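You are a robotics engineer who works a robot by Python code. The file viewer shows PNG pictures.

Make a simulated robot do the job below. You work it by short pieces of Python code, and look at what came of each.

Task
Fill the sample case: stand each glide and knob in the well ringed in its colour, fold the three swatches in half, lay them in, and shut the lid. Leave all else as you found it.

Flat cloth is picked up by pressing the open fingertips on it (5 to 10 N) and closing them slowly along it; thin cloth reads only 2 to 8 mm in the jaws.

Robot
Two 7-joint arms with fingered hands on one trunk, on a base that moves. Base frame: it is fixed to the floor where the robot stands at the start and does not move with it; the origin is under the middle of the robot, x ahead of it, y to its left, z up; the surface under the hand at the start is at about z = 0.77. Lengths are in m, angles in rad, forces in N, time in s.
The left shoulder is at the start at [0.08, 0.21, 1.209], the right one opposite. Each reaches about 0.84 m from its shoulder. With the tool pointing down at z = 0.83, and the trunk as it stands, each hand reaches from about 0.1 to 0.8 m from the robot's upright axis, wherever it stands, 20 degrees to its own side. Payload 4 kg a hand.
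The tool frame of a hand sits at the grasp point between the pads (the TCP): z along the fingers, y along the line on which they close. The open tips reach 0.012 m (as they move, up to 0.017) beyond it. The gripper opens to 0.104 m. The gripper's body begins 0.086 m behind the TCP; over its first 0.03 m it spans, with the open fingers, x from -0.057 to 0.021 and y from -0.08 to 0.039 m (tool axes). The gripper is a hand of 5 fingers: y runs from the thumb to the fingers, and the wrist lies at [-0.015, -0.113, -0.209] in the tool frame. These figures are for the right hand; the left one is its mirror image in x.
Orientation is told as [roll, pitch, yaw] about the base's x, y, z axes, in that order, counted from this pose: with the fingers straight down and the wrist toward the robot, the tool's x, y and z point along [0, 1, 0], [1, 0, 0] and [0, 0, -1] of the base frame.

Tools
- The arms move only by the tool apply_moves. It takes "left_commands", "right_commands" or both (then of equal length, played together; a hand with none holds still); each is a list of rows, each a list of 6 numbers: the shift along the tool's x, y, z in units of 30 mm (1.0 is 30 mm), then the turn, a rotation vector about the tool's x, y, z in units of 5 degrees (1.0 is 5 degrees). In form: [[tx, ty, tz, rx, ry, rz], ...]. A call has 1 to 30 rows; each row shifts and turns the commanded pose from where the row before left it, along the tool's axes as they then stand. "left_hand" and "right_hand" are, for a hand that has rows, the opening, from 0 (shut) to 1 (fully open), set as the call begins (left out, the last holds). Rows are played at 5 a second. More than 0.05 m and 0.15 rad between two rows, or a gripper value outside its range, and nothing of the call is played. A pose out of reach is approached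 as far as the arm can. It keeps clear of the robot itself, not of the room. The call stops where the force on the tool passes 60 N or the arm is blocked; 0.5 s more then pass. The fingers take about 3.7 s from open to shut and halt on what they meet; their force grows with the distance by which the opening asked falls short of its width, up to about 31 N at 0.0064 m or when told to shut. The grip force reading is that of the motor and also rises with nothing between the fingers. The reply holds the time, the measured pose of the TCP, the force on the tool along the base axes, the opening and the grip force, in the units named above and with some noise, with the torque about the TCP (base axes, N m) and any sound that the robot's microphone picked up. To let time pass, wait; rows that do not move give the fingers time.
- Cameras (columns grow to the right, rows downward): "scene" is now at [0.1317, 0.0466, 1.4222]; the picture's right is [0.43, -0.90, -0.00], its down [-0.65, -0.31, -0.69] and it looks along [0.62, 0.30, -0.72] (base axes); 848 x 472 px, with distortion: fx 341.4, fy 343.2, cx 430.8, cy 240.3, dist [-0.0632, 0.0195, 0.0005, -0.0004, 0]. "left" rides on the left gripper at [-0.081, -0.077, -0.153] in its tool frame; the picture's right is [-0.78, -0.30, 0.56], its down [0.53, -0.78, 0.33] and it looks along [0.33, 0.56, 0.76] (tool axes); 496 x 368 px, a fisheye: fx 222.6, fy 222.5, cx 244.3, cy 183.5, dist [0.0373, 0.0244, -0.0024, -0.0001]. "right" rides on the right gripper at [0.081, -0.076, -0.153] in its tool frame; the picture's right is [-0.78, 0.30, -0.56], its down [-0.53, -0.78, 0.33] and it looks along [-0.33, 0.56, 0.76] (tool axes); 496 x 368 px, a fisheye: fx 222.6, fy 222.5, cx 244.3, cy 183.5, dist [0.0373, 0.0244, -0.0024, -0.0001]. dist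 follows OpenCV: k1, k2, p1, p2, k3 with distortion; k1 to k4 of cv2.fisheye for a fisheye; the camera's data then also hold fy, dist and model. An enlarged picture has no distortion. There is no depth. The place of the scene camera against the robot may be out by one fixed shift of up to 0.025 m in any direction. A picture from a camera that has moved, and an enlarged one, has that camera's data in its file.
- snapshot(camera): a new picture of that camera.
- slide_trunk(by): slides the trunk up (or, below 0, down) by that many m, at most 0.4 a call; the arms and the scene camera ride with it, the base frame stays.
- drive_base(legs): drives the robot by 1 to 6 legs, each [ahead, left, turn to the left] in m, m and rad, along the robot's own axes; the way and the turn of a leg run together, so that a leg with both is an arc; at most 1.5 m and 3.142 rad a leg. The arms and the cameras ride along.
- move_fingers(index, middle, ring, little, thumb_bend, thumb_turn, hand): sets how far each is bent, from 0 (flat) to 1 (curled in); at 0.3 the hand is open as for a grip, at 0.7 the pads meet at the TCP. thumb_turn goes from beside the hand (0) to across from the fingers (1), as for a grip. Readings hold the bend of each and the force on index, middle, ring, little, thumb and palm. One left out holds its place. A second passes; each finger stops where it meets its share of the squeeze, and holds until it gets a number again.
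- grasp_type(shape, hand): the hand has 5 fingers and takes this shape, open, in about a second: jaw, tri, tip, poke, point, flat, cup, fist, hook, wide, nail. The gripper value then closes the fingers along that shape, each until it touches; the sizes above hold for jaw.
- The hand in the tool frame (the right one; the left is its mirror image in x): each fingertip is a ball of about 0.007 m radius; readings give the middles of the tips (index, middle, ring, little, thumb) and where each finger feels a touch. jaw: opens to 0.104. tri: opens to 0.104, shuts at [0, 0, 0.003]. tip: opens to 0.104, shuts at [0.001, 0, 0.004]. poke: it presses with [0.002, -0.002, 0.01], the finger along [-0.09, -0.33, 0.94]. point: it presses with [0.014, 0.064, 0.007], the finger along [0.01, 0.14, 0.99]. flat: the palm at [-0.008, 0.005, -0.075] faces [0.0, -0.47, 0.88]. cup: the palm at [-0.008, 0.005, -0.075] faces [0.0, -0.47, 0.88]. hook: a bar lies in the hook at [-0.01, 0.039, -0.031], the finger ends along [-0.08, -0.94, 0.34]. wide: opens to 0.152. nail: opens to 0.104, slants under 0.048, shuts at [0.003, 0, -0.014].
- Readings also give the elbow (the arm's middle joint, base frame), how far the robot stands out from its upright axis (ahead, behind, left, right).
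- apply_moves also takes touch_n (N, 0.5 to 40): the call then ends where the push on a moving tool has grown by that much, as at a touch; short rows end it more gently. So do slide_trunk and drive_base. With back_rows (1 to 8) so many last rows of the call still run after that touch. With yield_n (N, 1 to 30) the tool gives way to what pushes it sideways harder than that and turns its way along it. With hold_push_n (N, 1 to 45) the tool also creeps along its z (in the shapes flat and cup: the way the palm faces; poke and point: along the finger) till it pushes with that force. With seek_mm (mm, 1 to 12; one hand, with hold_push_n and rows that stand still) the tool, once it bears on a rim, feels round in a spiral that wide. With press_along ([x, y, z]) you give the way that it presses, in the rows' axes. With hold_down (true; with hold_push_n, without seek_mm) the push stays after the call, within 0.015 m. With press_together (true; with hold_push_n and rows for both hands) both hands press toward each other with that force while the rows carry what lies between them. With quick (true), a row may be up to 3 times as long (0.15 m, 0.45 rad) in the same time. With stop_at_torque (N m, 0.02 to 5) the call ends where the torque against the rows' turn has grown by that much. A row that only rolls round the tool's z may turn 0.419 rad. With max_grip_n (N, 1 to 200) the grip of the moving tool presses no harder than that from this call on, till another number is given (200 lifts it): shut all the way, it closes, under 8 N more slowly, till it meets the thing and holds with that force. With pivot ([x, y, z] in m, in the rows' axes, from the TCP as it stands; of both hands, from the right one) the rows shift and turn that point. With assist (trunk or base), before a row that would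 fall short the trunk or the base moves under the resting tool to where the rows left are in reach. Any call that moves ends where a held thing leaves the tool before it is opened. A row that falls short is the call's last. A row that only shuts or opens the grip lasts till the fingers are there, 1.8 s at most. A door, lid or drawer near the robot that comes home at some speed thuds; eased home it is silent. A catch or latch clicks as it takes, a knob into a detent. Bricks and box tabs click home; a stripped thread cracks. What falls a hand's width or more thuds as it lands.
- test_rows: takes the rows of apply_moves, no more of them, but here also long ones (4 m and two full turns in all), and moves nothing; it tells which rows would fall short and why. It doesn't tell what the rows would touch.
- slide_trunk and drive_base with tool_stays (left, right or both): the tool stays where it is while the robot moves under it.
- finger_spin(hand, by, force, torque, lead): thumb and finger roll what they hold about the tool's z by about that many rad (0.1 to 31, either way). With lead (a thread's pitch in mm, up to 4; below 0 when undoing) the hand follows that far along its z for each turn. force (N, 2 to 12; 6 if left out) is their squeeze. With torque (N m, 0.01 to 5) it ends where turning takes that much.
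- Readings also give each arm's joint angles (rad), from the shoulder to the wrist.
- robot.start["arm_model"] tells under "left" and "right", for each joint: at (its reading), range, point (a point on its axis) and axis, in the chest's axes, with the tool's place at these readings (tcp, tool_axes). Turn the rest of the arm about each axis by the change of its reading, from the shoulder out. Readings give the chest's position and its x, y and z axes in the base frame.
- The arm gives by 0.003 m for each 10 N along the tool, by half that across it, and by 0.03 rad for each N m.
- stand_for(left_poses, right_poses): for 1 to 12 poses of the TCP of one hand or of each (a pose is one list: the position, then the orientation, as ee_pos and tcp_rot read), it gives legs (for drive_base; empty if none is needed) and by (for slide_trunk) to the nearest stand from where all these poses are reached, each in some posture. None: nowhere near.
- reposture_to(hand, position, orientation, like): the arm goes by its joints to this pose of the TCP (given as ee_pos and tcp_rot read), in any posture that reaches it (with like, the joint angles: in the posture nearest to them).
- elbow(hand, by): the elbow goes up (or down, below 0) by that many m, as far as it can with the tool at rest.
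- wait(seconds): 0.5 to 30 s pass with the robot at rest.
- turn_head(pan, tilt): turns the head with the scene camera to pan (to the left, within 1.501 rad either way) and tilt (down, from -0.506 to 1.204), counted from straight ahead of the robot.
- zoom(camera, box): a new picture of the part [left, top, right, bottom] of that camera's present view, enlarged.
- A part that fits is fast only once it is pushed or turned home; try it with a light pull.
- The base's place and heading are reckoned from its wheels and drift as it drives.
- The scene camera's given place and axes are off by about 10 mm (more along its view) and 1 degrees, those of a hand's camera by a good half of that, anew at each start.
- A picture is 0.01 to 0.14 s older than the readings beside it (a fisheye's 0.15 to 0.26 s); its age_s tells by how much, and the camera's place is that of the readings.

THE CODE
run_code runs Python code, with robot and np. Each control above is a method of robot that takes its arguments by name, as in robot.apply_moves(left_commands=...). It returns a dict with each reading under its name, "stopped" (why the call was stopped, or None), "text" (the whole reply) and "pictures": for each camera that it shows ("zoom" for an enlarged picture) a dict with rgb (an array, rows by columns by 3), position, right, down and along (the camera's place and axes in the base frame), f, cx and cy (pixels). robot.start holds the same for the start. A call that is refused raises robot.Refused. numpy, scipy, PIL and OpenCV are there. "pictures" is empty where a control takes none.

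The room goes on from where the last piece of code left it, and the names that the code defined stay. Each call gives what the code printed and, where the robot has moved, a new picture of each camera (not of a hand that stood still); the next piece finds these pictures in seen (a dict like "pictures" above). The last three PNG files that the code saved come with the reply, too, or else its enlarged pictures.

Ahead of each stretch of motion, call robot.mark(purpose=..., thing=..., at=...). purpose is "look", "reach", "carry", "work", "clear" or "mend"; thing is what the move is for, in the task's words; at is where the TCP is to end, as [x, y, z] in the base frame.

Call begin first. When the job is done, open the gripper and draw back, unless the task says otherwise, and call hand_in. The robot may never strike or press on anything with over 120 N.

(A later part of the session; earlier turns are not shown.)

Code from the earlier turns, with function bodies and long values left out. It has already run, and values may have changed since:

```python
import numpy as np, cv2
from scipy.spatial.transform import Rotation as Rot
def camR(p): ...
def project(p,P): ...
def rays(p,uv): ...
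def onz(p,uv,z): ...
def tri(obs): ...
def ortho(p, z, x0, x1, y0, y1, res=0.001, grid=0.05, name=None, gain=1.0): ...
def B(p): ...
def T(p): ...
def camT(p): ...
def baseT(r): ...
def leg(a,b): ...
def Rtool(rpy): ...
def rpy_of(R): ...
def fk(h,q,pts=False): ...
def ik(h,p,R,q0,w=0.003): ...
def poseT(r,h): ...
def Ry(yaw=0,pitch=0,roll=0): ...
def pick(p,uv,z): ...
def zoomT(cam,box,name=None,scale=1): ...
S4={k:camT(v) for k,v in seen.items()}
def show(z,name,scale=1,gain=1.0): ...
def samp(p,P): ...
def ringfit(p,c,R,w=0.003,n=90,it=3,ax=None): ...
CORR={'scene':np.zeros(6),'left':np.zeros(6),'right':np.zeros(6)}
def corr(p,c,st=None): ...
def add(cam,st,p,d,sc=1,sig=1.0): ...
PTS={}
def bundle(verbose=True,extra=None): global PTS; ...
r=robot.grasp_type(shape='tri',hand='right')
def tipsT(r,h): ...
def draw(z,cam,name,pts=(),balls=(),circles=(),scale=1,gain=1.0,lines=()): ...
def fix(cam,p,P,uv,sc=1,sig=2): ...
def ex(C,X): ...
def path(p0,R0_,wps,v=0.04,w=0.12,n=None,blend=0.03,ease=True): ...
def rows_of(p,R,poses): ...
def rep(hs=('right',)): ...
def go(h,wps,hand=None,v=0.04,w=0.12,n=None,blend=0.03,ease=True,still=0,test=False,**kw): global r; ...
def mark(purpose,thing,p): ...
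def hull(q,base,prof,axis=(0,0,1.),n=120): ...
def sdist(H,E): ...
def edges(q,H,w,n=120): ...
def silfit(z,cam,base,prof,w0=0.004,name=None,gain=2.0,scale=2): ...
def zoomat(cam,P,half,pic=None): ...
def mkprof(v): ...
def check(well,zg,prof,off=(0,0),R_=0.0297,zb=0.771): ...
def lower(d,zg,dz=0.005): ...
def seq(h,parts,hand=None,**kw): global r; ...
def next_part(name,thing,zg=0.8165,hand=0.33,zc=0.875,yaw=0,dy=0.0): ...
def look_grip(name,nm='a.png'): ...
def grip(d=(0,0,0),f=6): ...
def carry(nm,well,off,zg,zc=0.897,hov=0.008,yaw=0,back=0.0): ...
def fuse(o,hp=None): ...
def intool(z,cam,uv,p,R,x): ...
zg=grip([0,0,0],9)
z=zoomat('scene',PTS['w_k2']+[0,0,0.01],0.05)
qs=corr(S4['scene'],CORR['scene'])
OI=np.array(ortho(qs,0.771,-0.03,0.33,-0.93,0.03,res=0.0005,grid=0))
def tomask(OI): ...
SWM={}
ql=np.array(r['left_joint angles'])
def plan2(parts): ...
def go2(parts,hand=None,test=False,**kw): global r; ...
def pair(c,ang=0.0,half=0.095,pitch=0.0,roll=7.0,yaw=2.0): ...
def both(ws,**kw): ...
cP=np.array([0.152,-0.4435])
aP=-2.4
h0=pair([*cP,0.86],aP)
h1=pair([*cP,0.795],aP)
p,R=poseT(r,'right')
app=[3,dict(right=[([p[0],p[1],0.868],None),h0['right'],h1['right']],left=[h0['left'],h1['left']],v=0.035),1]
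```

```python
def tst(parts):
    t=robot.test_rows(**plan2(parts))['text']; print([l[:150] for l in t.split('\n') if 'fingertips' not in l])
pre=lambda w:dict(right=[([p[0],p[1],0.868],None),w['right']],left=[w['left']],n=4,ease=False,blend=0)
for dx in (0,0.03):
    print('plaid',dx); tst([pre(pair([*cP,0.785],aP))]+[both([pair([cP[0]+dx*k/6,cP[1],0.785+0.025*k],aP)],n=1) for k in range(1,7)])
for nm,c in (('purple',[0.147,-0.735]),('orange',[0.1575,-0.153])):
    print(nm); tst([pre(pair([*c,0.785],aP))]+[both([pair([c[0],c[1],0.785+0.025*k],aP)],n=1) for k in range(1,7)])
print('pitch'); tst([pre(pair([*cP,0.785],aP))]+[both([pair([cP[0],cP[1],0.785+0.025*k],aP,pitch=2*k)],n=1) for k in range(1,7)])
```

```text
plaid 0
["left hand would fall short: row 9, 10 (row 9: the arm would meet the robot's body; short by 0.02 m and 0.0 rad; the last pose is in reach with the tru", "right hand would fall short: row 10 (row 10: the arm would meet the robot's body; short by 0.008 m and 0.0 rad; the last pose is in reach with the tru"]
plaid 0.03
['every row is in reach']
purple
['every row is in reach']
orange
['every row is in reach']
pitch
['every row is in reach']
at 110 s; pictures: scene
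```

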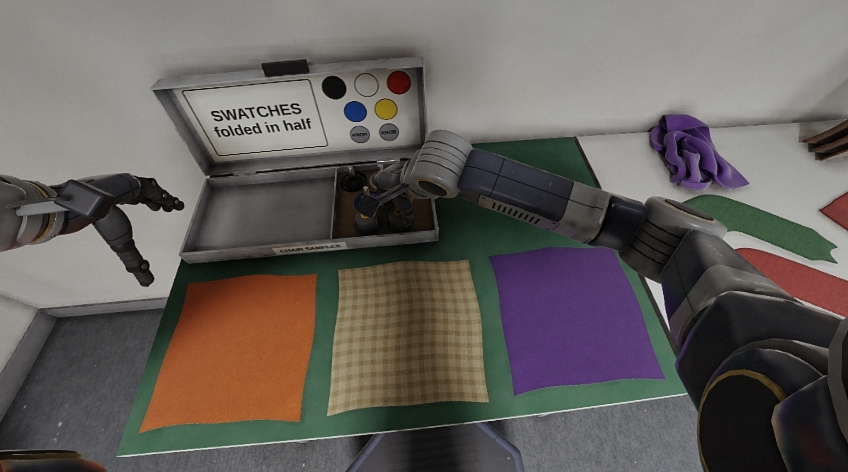

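```python
mark('reach','plaid swatch',h1['left'][0])
r=robot.grasp_type(shape='tri',hand='left')
mark('reach','plaid swatch',h1['right'][0])
go2(app,hand=0.52)
for h in('left','right'): print(h,tipsT(r,h)[[0,1,4]])
zoomT('scene',[315,150,465,250],'a.png');
```

```text
t 116.4 stopped None []
left [ 0.1556 -0.3489  0.7952] [-6.9  0.1 -4.3] F [0.2 0.7 0.1] w 0.0535 g 0.0 [0.1, 0.0, 0.0, 0.0, 0.0, 0.0] q [ 1.48  0.77 -2.38  2.32 -0.02 -1.28  1.14]
right [ 0.1478 -0.5393  0.7941] [ 6.9  0.  -0.1] F [-1.6 -1.  -0.8] w 0.0541 g 0.1 [0.0, 0.1, 0.1, 0.0, 0.0, 0.0] q [ 1.09  0.81 -2.31  2.29 -0.07 -1.48  1.5 ]
["left joints allow a turn about the tool's z of: [1.222, -0.873]", "right joints allow a turn about the tool's z of: [0.698, -6.283]"]
left [[ 0.1888 -0.3608  0.7923]
 [ 0.1902 -0.3429  0.7906]
 [ 0.121  -0.3463  0.7929]]
right [[ 0.1819 -0.5298  0.7915]
 [ 0.181  -0.5477  0.789 ]
 [ 0.1126 -0.539   0.7914]]
at 116 s; pictures: scene, right, left, a.png
```

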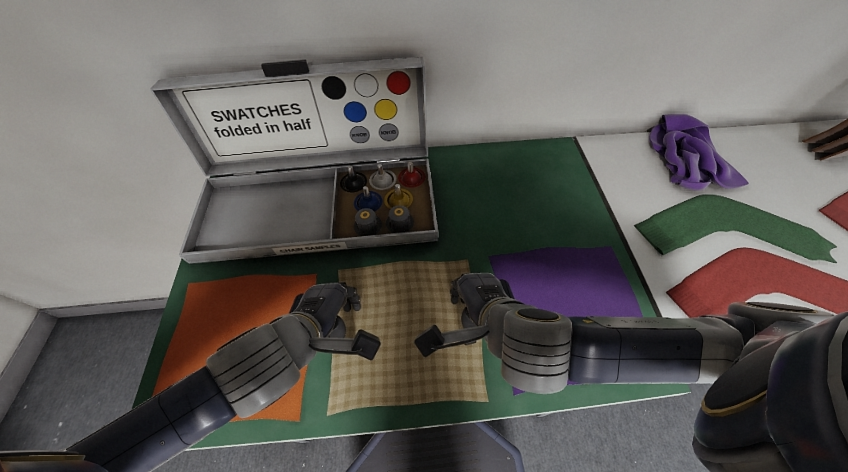

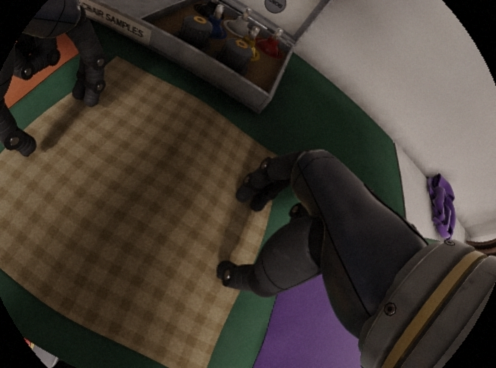

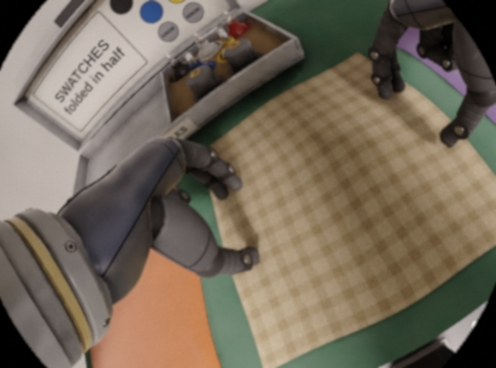

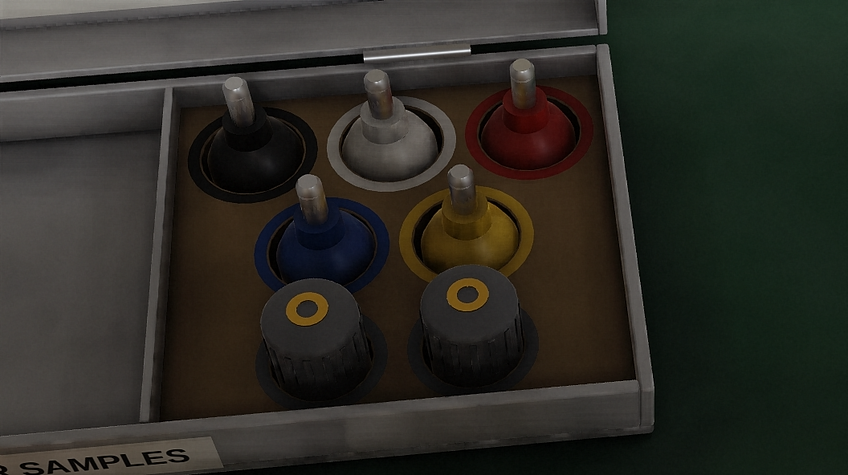

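```python
w=pair([*cP,0.7855],aP,roll=3,yaw=1,pitch=-1)
mark('reach','plaid swatch',w['right'][0]-[0,0,0.004])
go2([both([w],n=3),5],hold_push_n=7,max_grip_n=15)
for h in('left','right'): print(h,tipsT(r,h)[[0,1,4]])
```

```text
t 118.4 stopped None []
left [ 0.1558 -0.3505  0.7833] [-3.3 -1.  -3.5] F [2.1 0.9 8.7] w 0.0545 g 0.1 [0.1, 0.0, 0.0, 0.0, 0.0, 0.0] q [ 1.45  0.72 -2.43  2.28 -0.13 -1.35  1.17]
right [ 0.1479 -0.5374  0.7823] [ 3.4 -1.  -1.5] F [-2.8 -2.9  6.8] w 0.0539 g 0.1 [0.0, 0.0, 0.0, 0.0, 0.1, 0.0] q [ 1.03  0.74 -2.31  2.24 -0.14 -1.57  1.5 ]
["left joints allow a turn about the tool's z of: [1.396, -0.873]", "right joints allow a turn about the tool's z of: [0.698, -6.283]"]
left [[ 0.1892 -0.3618  0.7805]
 [ 0.1903 -0.3437  0.7799]
 [ 0.1212 -0.3482  0.7803]]
right [[ 0.1823 -0.5289  0.7797]
 [ 0.1809 -0.5469  0.7782]
 [ 0.1125 -0.5375  0.7787]]
at 118 s; pictures: scene, right, left
```

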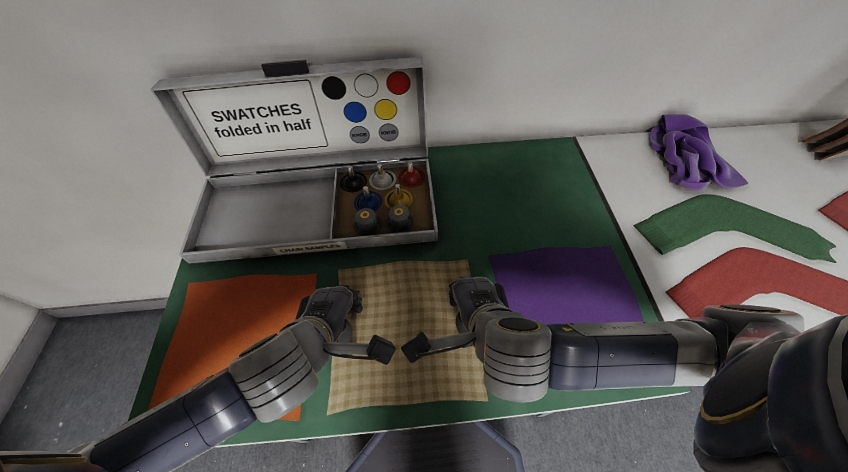

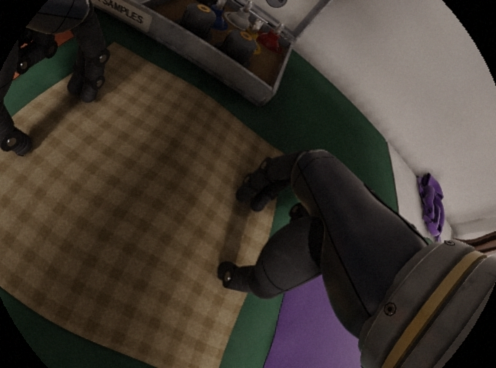

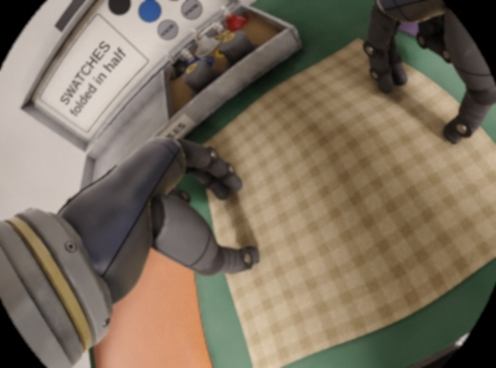

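```python
mark('work','plaid swatch (pinch on its middle line)',poseT(r,'right')[0])
go2([12],hand=0.0,hold_push_n=7,max_grip_n=15)
for h in('left','right'): print(h,tipsT(r,h)[[0,1,4]])
z=zoomat('right',poseT(r,'right')[0],0.07); show(z,'a.png',1.5,1.7)
z=zoomat('left',poseT(r,'left')[0],0.07); show(z,'b.png',1.5,1.1)
zoomT('scene',[290,240,530,430],'c.png');
```

```text
t 123.6 stopped None []
left [ 0.1556 -0.3502  0.7825] [-3.4 -1.4 -3.5] F [ 1.5 -0.4  7.1] w 0.0016 g 14.9 [0.1, 0.0, 0.0, 0.1, 0.0, 0.0] q [ 1.45  0.72 -2.44  2.28 -0.14 -1.34  1.18]
right [ 0.1462 -0.5358  0.7811] [ 3.7 -0.8 -1.4] F [-6.2  0.9  6.3] w 0.0111 g 15.3 [0.0, 0.1, 0.1, 0.0, 0.0, 0.1] q [ 1.03  0.74 -2.32  2.24 -0.13 -1.56  1.51]
["left joints allow a turn about the tool's z of: [1.396, -0.873]", "right joints allow a turn about the tool's z of: [0.698, -6.283]"]
left [[ 0.1564 -0.3553  0.7793]
 [ 0.1551 -0.3417  0.78  ]
 [ 0.14   -0.3494  0.7804]]
right [[ 0.1458 -0.5294  0.7785]
 [ 0.1573 -0.5451  0.7797]
 [ 0.1325 -0.5351  0.7804]]
at 124 s; pictures: scene, right, left, a.png, b.png, c.png
```

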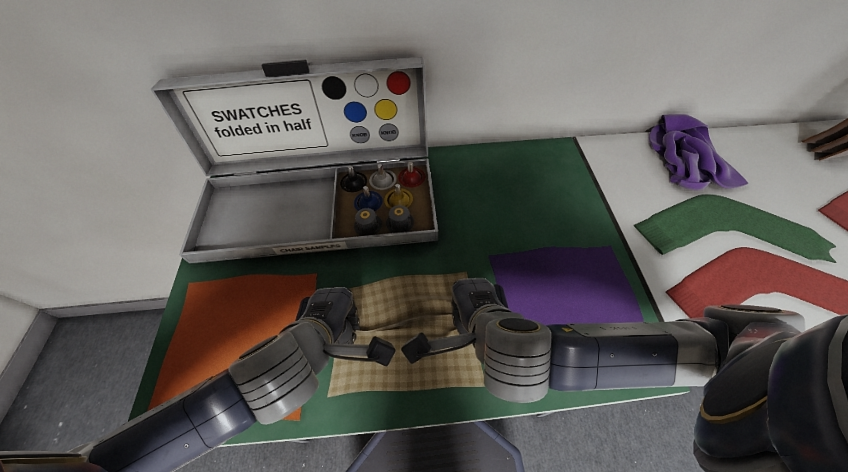

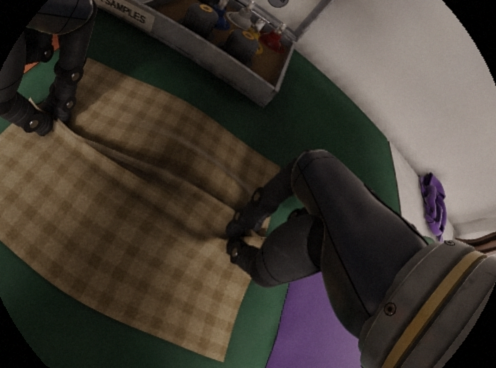

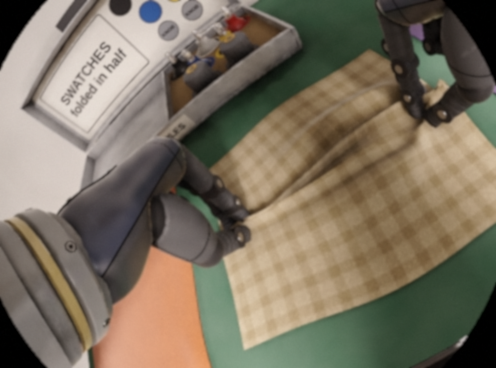

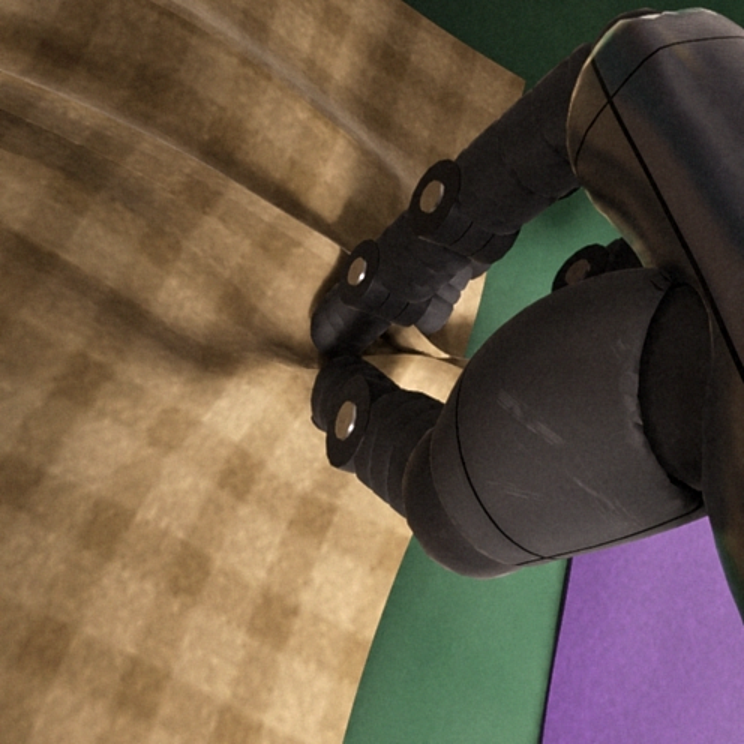

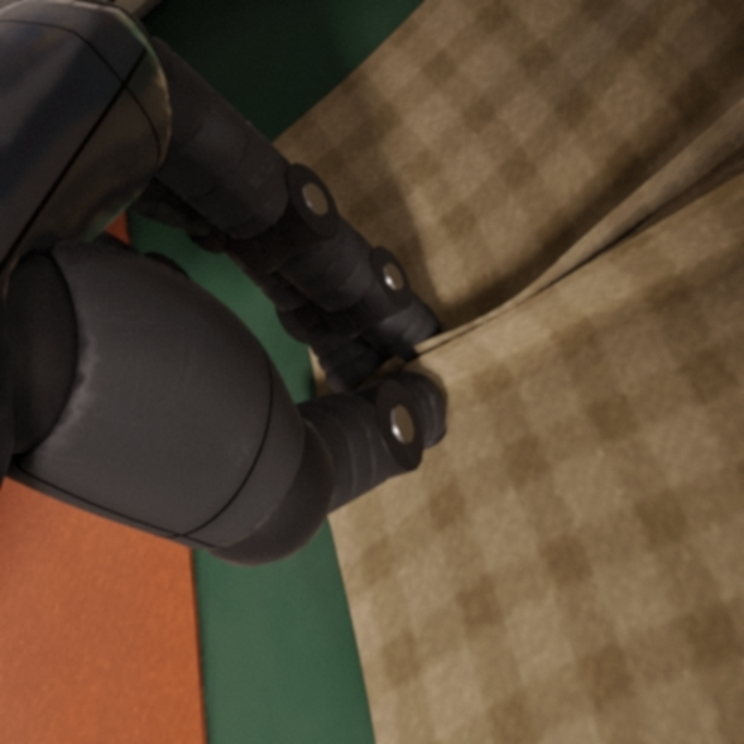

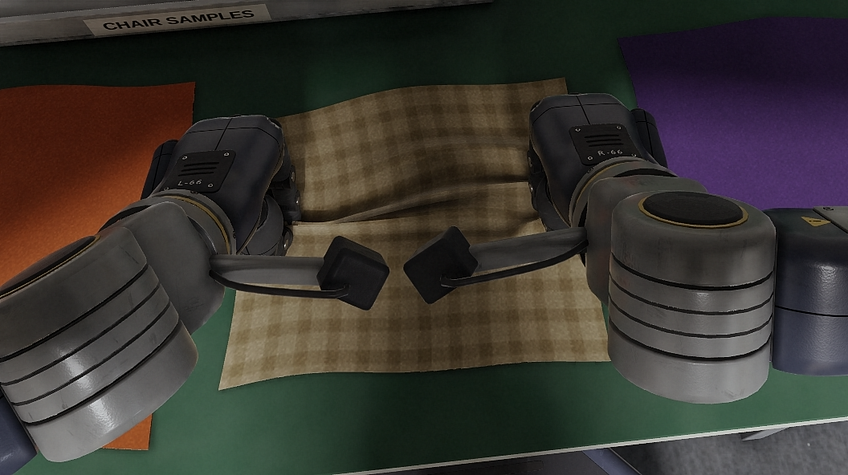

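```python
def orth(cam,z,x0,x1,y0,y1,name,res=0.0005,grid=0.05,gain=1.2,pic=None):
    if pic is None:
        p=corr(camT(robot.snapshot(camera=cam)['pictures'][cam]),CORR[cam]); uv=project(p,[[x0,y0,z],[x0,y1,z],[x1,y0,z],[x1,y1,z]]); H,W=p['rgb'].shape[:2]
        lo=np.maximum(uv.min(0)-3,0); hi=np.minimum(uv.max(0)+3,[W,H]); pic=zoomT(cam,[*lo,*hi])
    ortho(corr(pic,CORR[cam]),z,x0,x1,y0,y1,res=res,grid=grid,name=name,gain=gain); return pic
orth('scene',0.772,0.0,0.32,-0.62,-0.27,'a.png')
w1=pair([cP[0]-0.002,cP[1],0.83],aP,roll=3,yaw=1,pitch=-1,half=0.0935); w2=pair([cP[0]+0.015,cP[1],0.885],aP,roll=3,yaw=1,pitch=-1,half=0.094); w3=pair([cP[0]+0.07,cP[1]+0.01,0.935],aP,roll=3,yaw=1,pitch=-1,half=0.094)
mark('work','plaid swatch (lift so it folds in half)',w3['right'][0])
go2([both([w1,w2,w3],v=0.018),2])
show(zoomT('right',[0,40,330,368]),'b.png',1.5,1.4); show(zoomT('left',[166,40,496,368]),'c.png',1.5,1.0)
```

```text
t 125.0 stopped stopped in row 6 (right hand): the held thing left the tool; the commanded pose is now the measured one []
left [ 0.1616 -0.3496  0.8474] [-2.8 -0.5 -3.5] F [ 0.3  0.8 -1.2] w 0.0006 g 15.1 [0.1, 0.0, 0.1, 0.0, 0.0, 0.1] q [ 1.33  0.6  -2.12  2.42  0.01 -1.62  0.96]
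right [ 0.1543 -0.5379  0.8457] [ 2.5 -0.9 -1.5] F [-2.1  0.8 -0.3] w 0.0032 g 0.0 [0.0, 0.0, 0.0, 0.1, 0.1, 0.1] q [ 0.9   0.66 -2.    2.37 -0.03 -1.8   1.3 ]
["left joints allow a turn about the tool's z of: [4.712, -2.443]", "right joints allow a turn about the tool's z of: [0.175, -1.222]", 'stopped in row 6 (right hand): the held thing left the tool; the commanded pose is now the measured one']
at 126 s; pictures: scene, right, left, a.png, b.png, c.png
```

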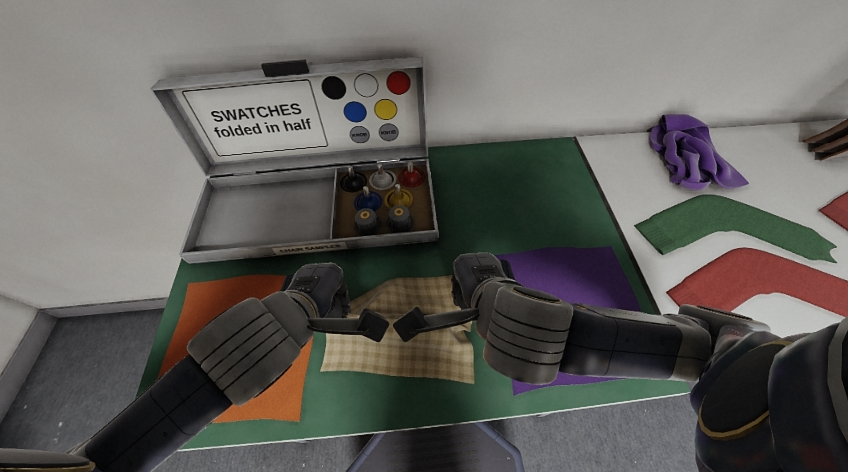

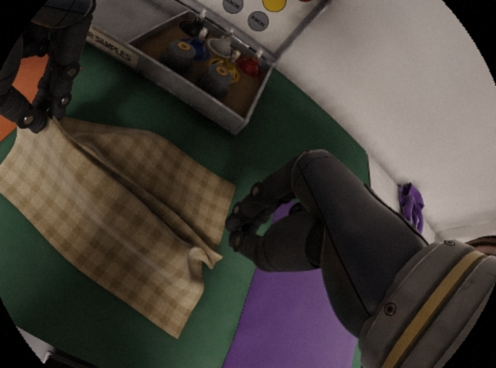

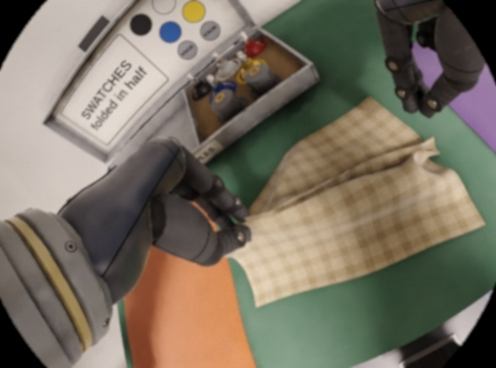

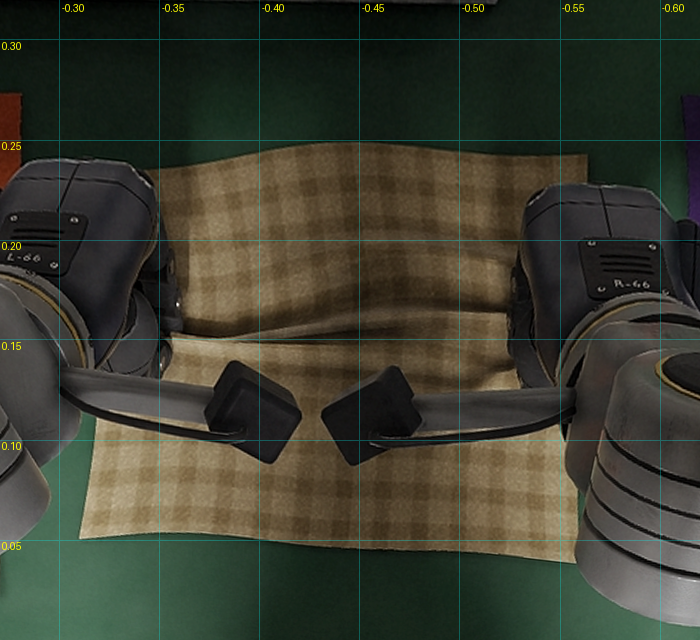

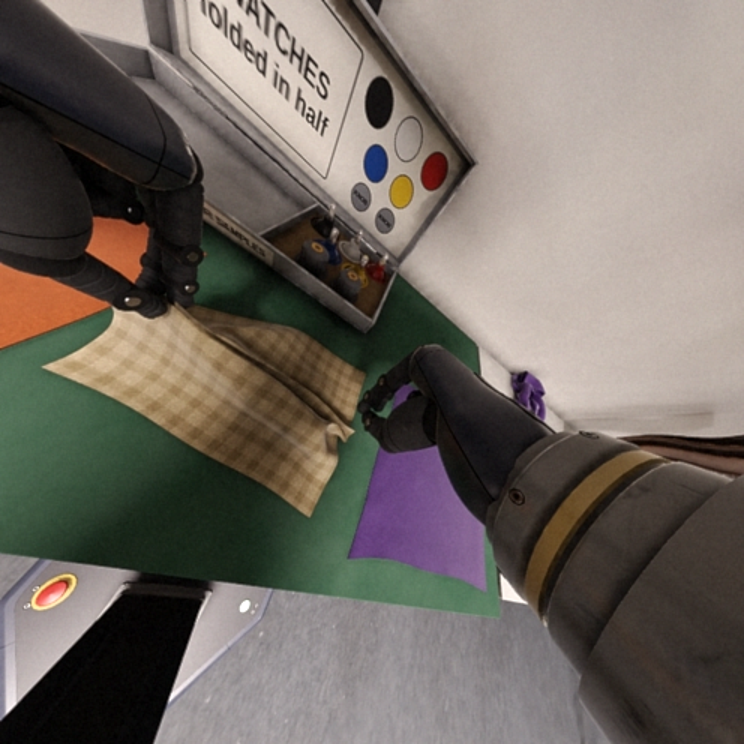

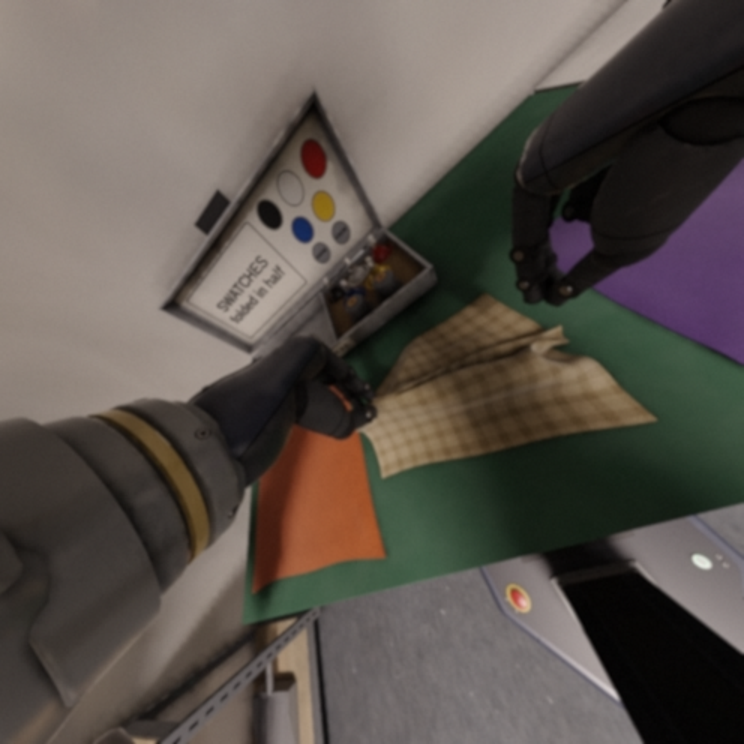

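```python
print(r['right_fingertips'],r['left_fingertips'])
za=zoomT('right',[130,170,270,350]); show(za,'a.png',2,1.7)
zb=zoomT('left',[330,80,496,240]); show(zb,'b.png',2,1.1)
zc=orth('scene',0.772,0.0,0.32,-0.62,-0.27,'c.png')
```

```text
[[0.0082, 0.0026, 0.0031], [-0.0089, 0.0106, 0.0031], [-0.0243, -0.0074, -0.0567], [-0.0357, -0.0087, -0.0628], [-0.001, -0.0091, 0.0021]] [[-0.0052, 0.0013, 0.0036], [0.0109, -0.0031, 0.0024], [0.0247, -0.0048, -0.0647], [0.037, -0.0058, -0.0709], [0.0, -0.0157, 0.0017]]
at 126 s; pictures: a.png, b.png, c.png
```

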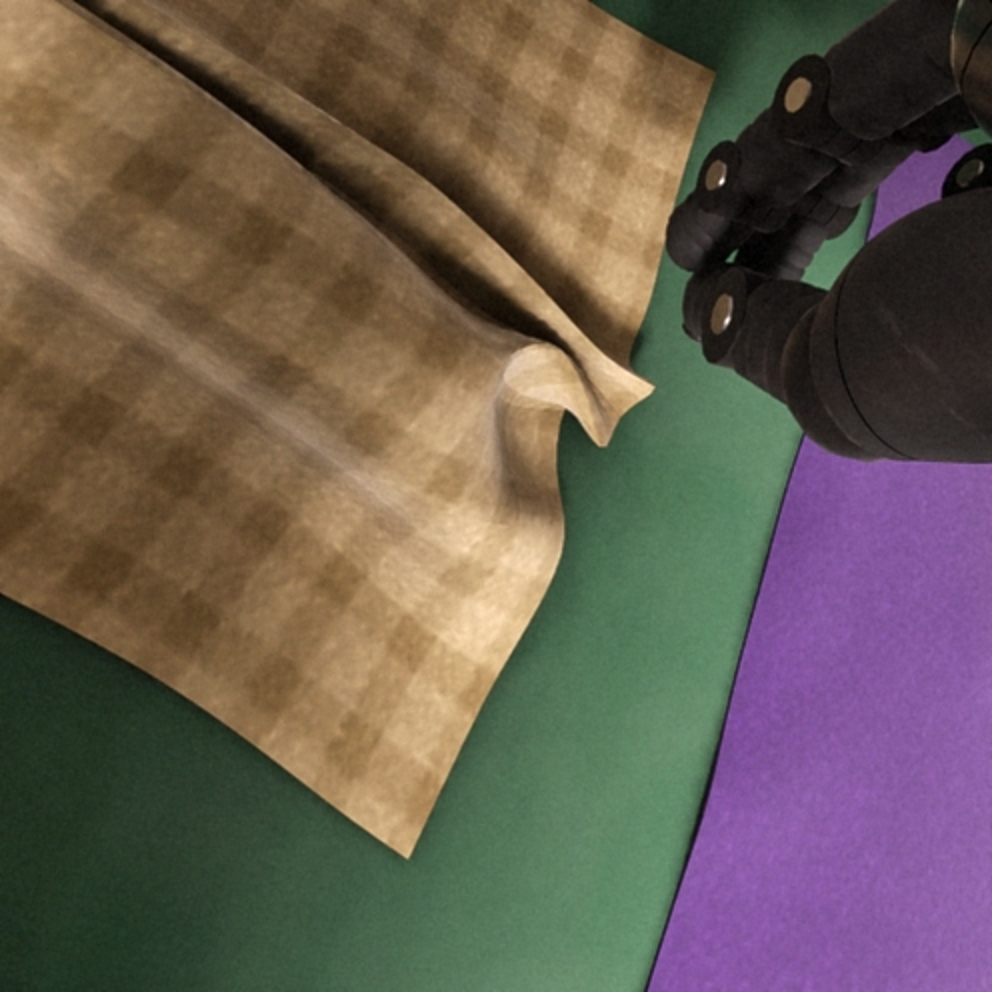

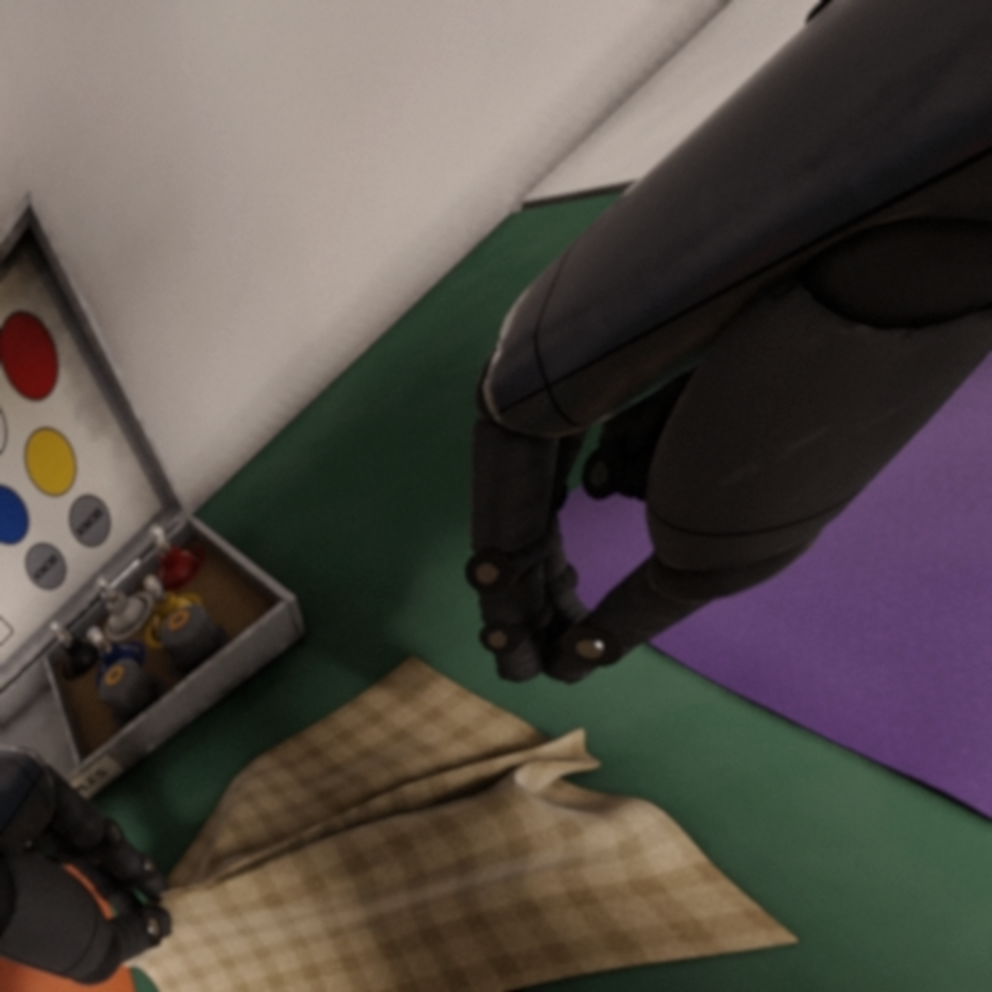

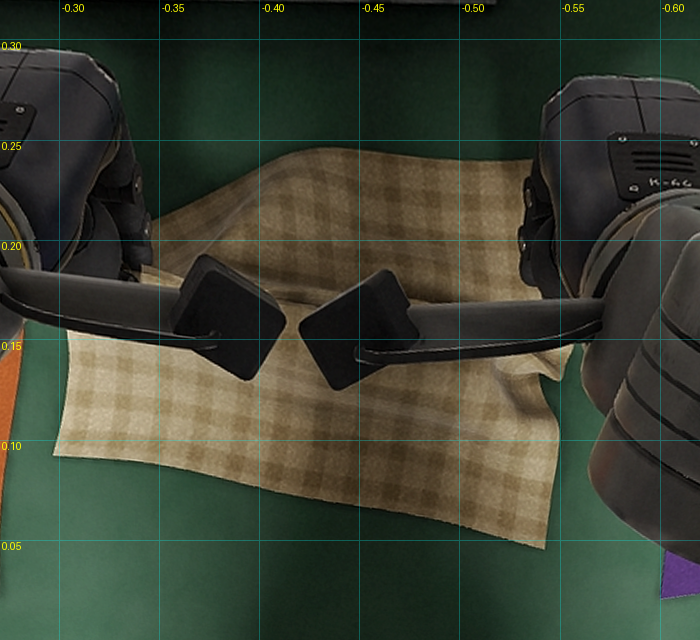

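```python
qa=corr(za,CORR['right']); qb=corr(zb,CORR['left'])
def tri2(a,b,sc=2): X,e=tri([(qa,np.array(a)/sc),(qb,np.array(b)/sc)]); return X,np.round(e,4)
for nm,a,b in [('far pleat',(654,388),(583,730)),('valley',(605,446),(599,765)),('near pleat',(520,350),(522,770)),('near corner',(410,858),(797,940)),('far corner',(715,72),(412,658)),('edge bump',(563,540),(648,800))]:
    print(nm,*tri2(a,b))
print(onz(qa,np.array([[630,368],[560,410],[560,500]])/2,0.773))
ortho(qa,0.776,0.03,0.27,-0.6,-0.40,res=0.0003,grid=0.02,name='a.png',gain=1.6)
```

```text
far pleat [ 0.1454 -0.5578  0.7774] [0.0005 0.0005]
valley [ 0.13   -0.5536  0.7695] [0.0004 0.0004]
near pleat [ 0.132  -0.5124  0.8128] [0. 0.]
near corner [ 0.0456 -0.5465  0.7604] [0.0003 0.0003]
far corner [ 0.2491 -0.5509  0.7596] [0.0006 0.0006]
edge bump [ 0.1066 -0.5485  0.777 ] [0.0006 0.0006]
[[ 0.1491 -0.5515  0.773 ]
 [ 0.1331 -0.538   0.773 ]
 [ 0.115  -0.5459  0.773 ]]
at 126 s; pictures: a.png
```

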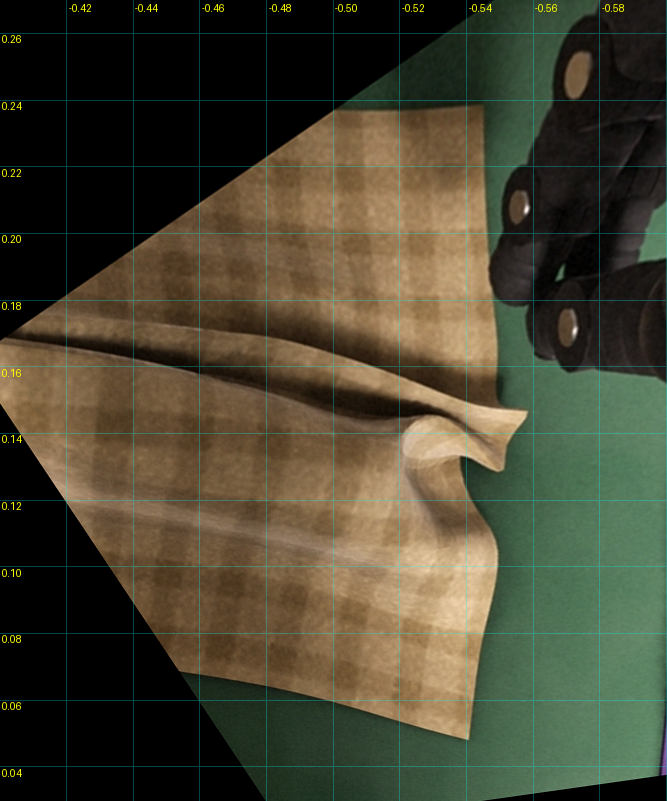

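```python
def go2h(parts,lh=None,rh=None,**kw):
    global r
    a=plan2(parts)
    if lh is not None: a['left_hand']=float(lh)
    if rh is not None: a['right_hand']=float(rh)
    r=robot.apply_moves(**a,**kw); rep(('left','right')); return r
w=pair([0,0,0],aP,roll=3,yaw=1,pitch=-1); RL,RR=w['left'][1],w['right'][1]
mark('mend','plaid swatch (lay it back and spread it)',[0.142,-0.520,0.783])
go2h([dict(left=[([0.160,-0.340,0.82],RL),([0.158,-0.332,0.786],RL)],right=[([0.143,-0.526,0.83],RR),([0.142,-0.520,0.812],RR),([0.142,-0.520,0.786],RR)],n=9,blend=0.008),1],rh=0.45)
go2h([5],hold_push_n=6)
for h in('left','right'): print(h,tipsT(r,h)[[0,1,4]])
orth('scene',0.772,0.0,0.32,-0.62,-0.27,'a.png');
```

```text
t 128.3 stopped None []
left [ 0.1577 -0.3316  0.7865] [-2.8 -1.  -3.5] F [-0.6  0.5 -0.2] w 0.0007 g 14.4 [0.0, 0.1, 0.0, 0.1, 0.1, 0.0] q [ 1.5   0.78 -2.43  2.3  -0.09 -1.3   1.15]
right [ 0.1417 -0.52    0.787 ] [ 3.  -1.  -1.6] F [ 1.7 -0.7  1.2] w 0.0475 g 0.1 [0.0, 0.0, 0.1, 0.0, 0.1, 0.0] q [ 0.94  0.67 -2.26  2.23 -0.16 -1.65  1.49]
["left joints allow a turn about the tool's z of: [1.222, -0.873]", "right joints allow a turn about the tool's z of: [2.967, -6.283]"]
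t 129.5 stopped None []
left [ 0.1574 -0.332   0.7835] [-2.9 -1.1 -3.5] F [1.2 0.3 6.2] w 0.001 g 15.1 [0.0, 0.0, 0.0, 0.1, 0.0, 0.0] q [ 1.5   0.78 -2.44  2.29 -0.1  -1.29  1.16]
right [ 0.1417 -0.519   0.783 ] [ 3.1 -0.8 -1.6] F [-0.   0.3  7.8] w 0.0472 g 0.0 [0.0, 0.0, 0.0, 0.0, 0.0, 0.0] q [ 0.94  0.67 -2.27  2.22 -0.16 -1.64  1.5 ]
["left joints allow a turn about the tool's z of: [6.109, -1.047]", "right joints allow a turn about the tool's z of: [3.142, -6.283]"]
left [[ 0.1584 -0.3374  0.7802]
 [ 0.1548 -0.3207  0.781 ]
 [ 0.1422 -0.3323  0.7815]]
right [[ 0.1713 -0.51    0.7794]
 [ 0.1712 -0.5282  0.7789]
 [ 0.1098 -0.5189  0.7801]]
at 130 s; pictures: scene, right, left, a.png
```

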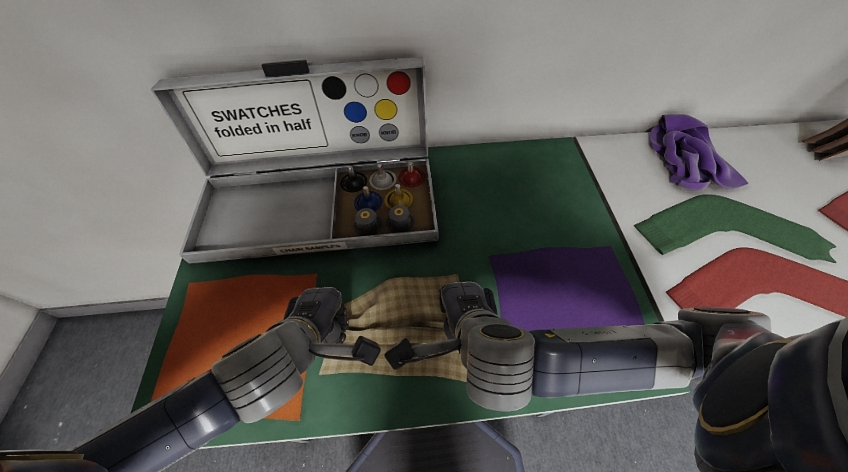

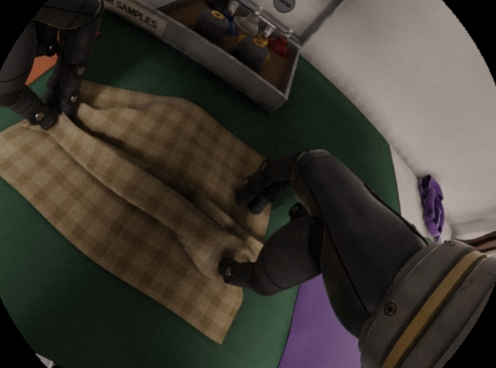

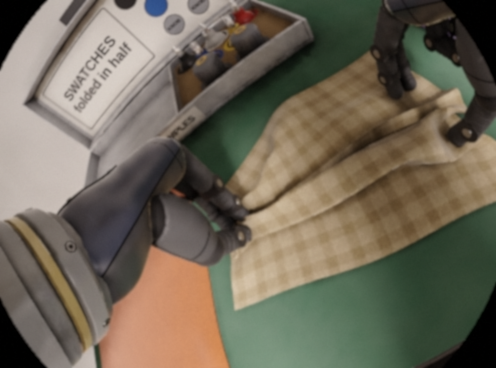

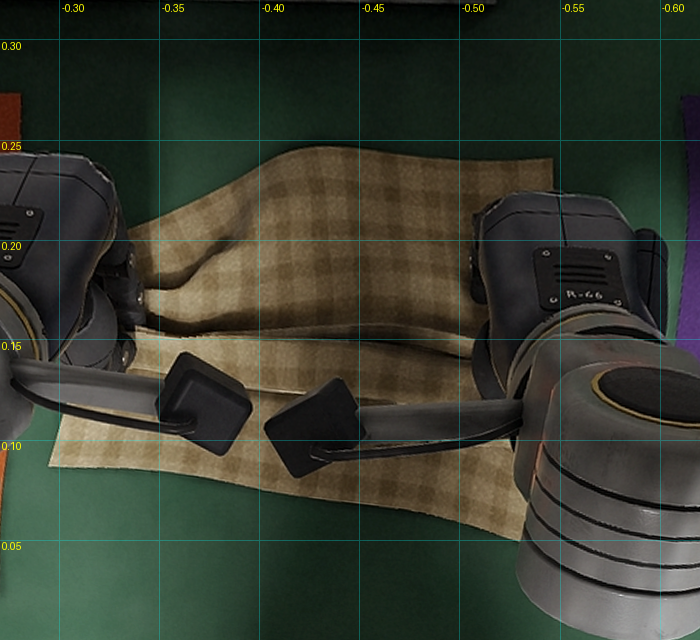

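```python
mark('mend','plaid swatch (spread the middle flat)',poseT(r,'right')[0])
go2h([12],lh=0.55,rh=0.97,hold_push_n=6,max_grip_n=200)
for h in('left','right'): print(h,tipsT(r,h)[[0,1,4]])
orth('scene',0.772,0.0,0.32,-0.62,-0.27,'a.png')
show(zoomT('right',[0,60,280,340]),'b.png',1.8,1.6); show(zoomT('left',[200,60,496,340]),'c.png',1.8,1.0)
```

```text
t 134.2 stopped None []
left [ 0.1573 -0.332   0.7839] [-2.8 -1.5 -3.4] F [-1.3  1.2  5.8] w 0.0566 g 0.1 [0.0, 0.0, 0.1, 0.1, 0.1, 0.0] q [ 1.5   0.79 -2.45  2.3  -0.12 -1.29  1.17]
right [ 0.1423 -0.5197  0.7815] [ 3.  -1.4 -1.6] F [ 0.7 -0.2  6.9] w 0.0985 g 0.0 [0.1, 0.0, 0.0, 0.0, 0.0, 0.0] q [ 0.94  0.67 -2.28  2.21 -0.18 -1.63  1.51]
["left joints allow a turn about the tool's z of: [6.109, -1.047]", "right joints allow a turn about the tool's z of: [3.142, -6.283]"]
left [[ 0.1931 -0.3423  0.7807]
 [ 0.1938 -0.3257  0.7805]
 [ 0.1222 -0.3292  0.7811]]
right [[ 0.1979 -0.5124  0.7789]
 [ 0.1984 -0.5304  0.778 ]
 [ 0.0855 -0.518   0.7779]]
at 134 s; pictures: scene, right, left, a.png, b.png, c.png
```

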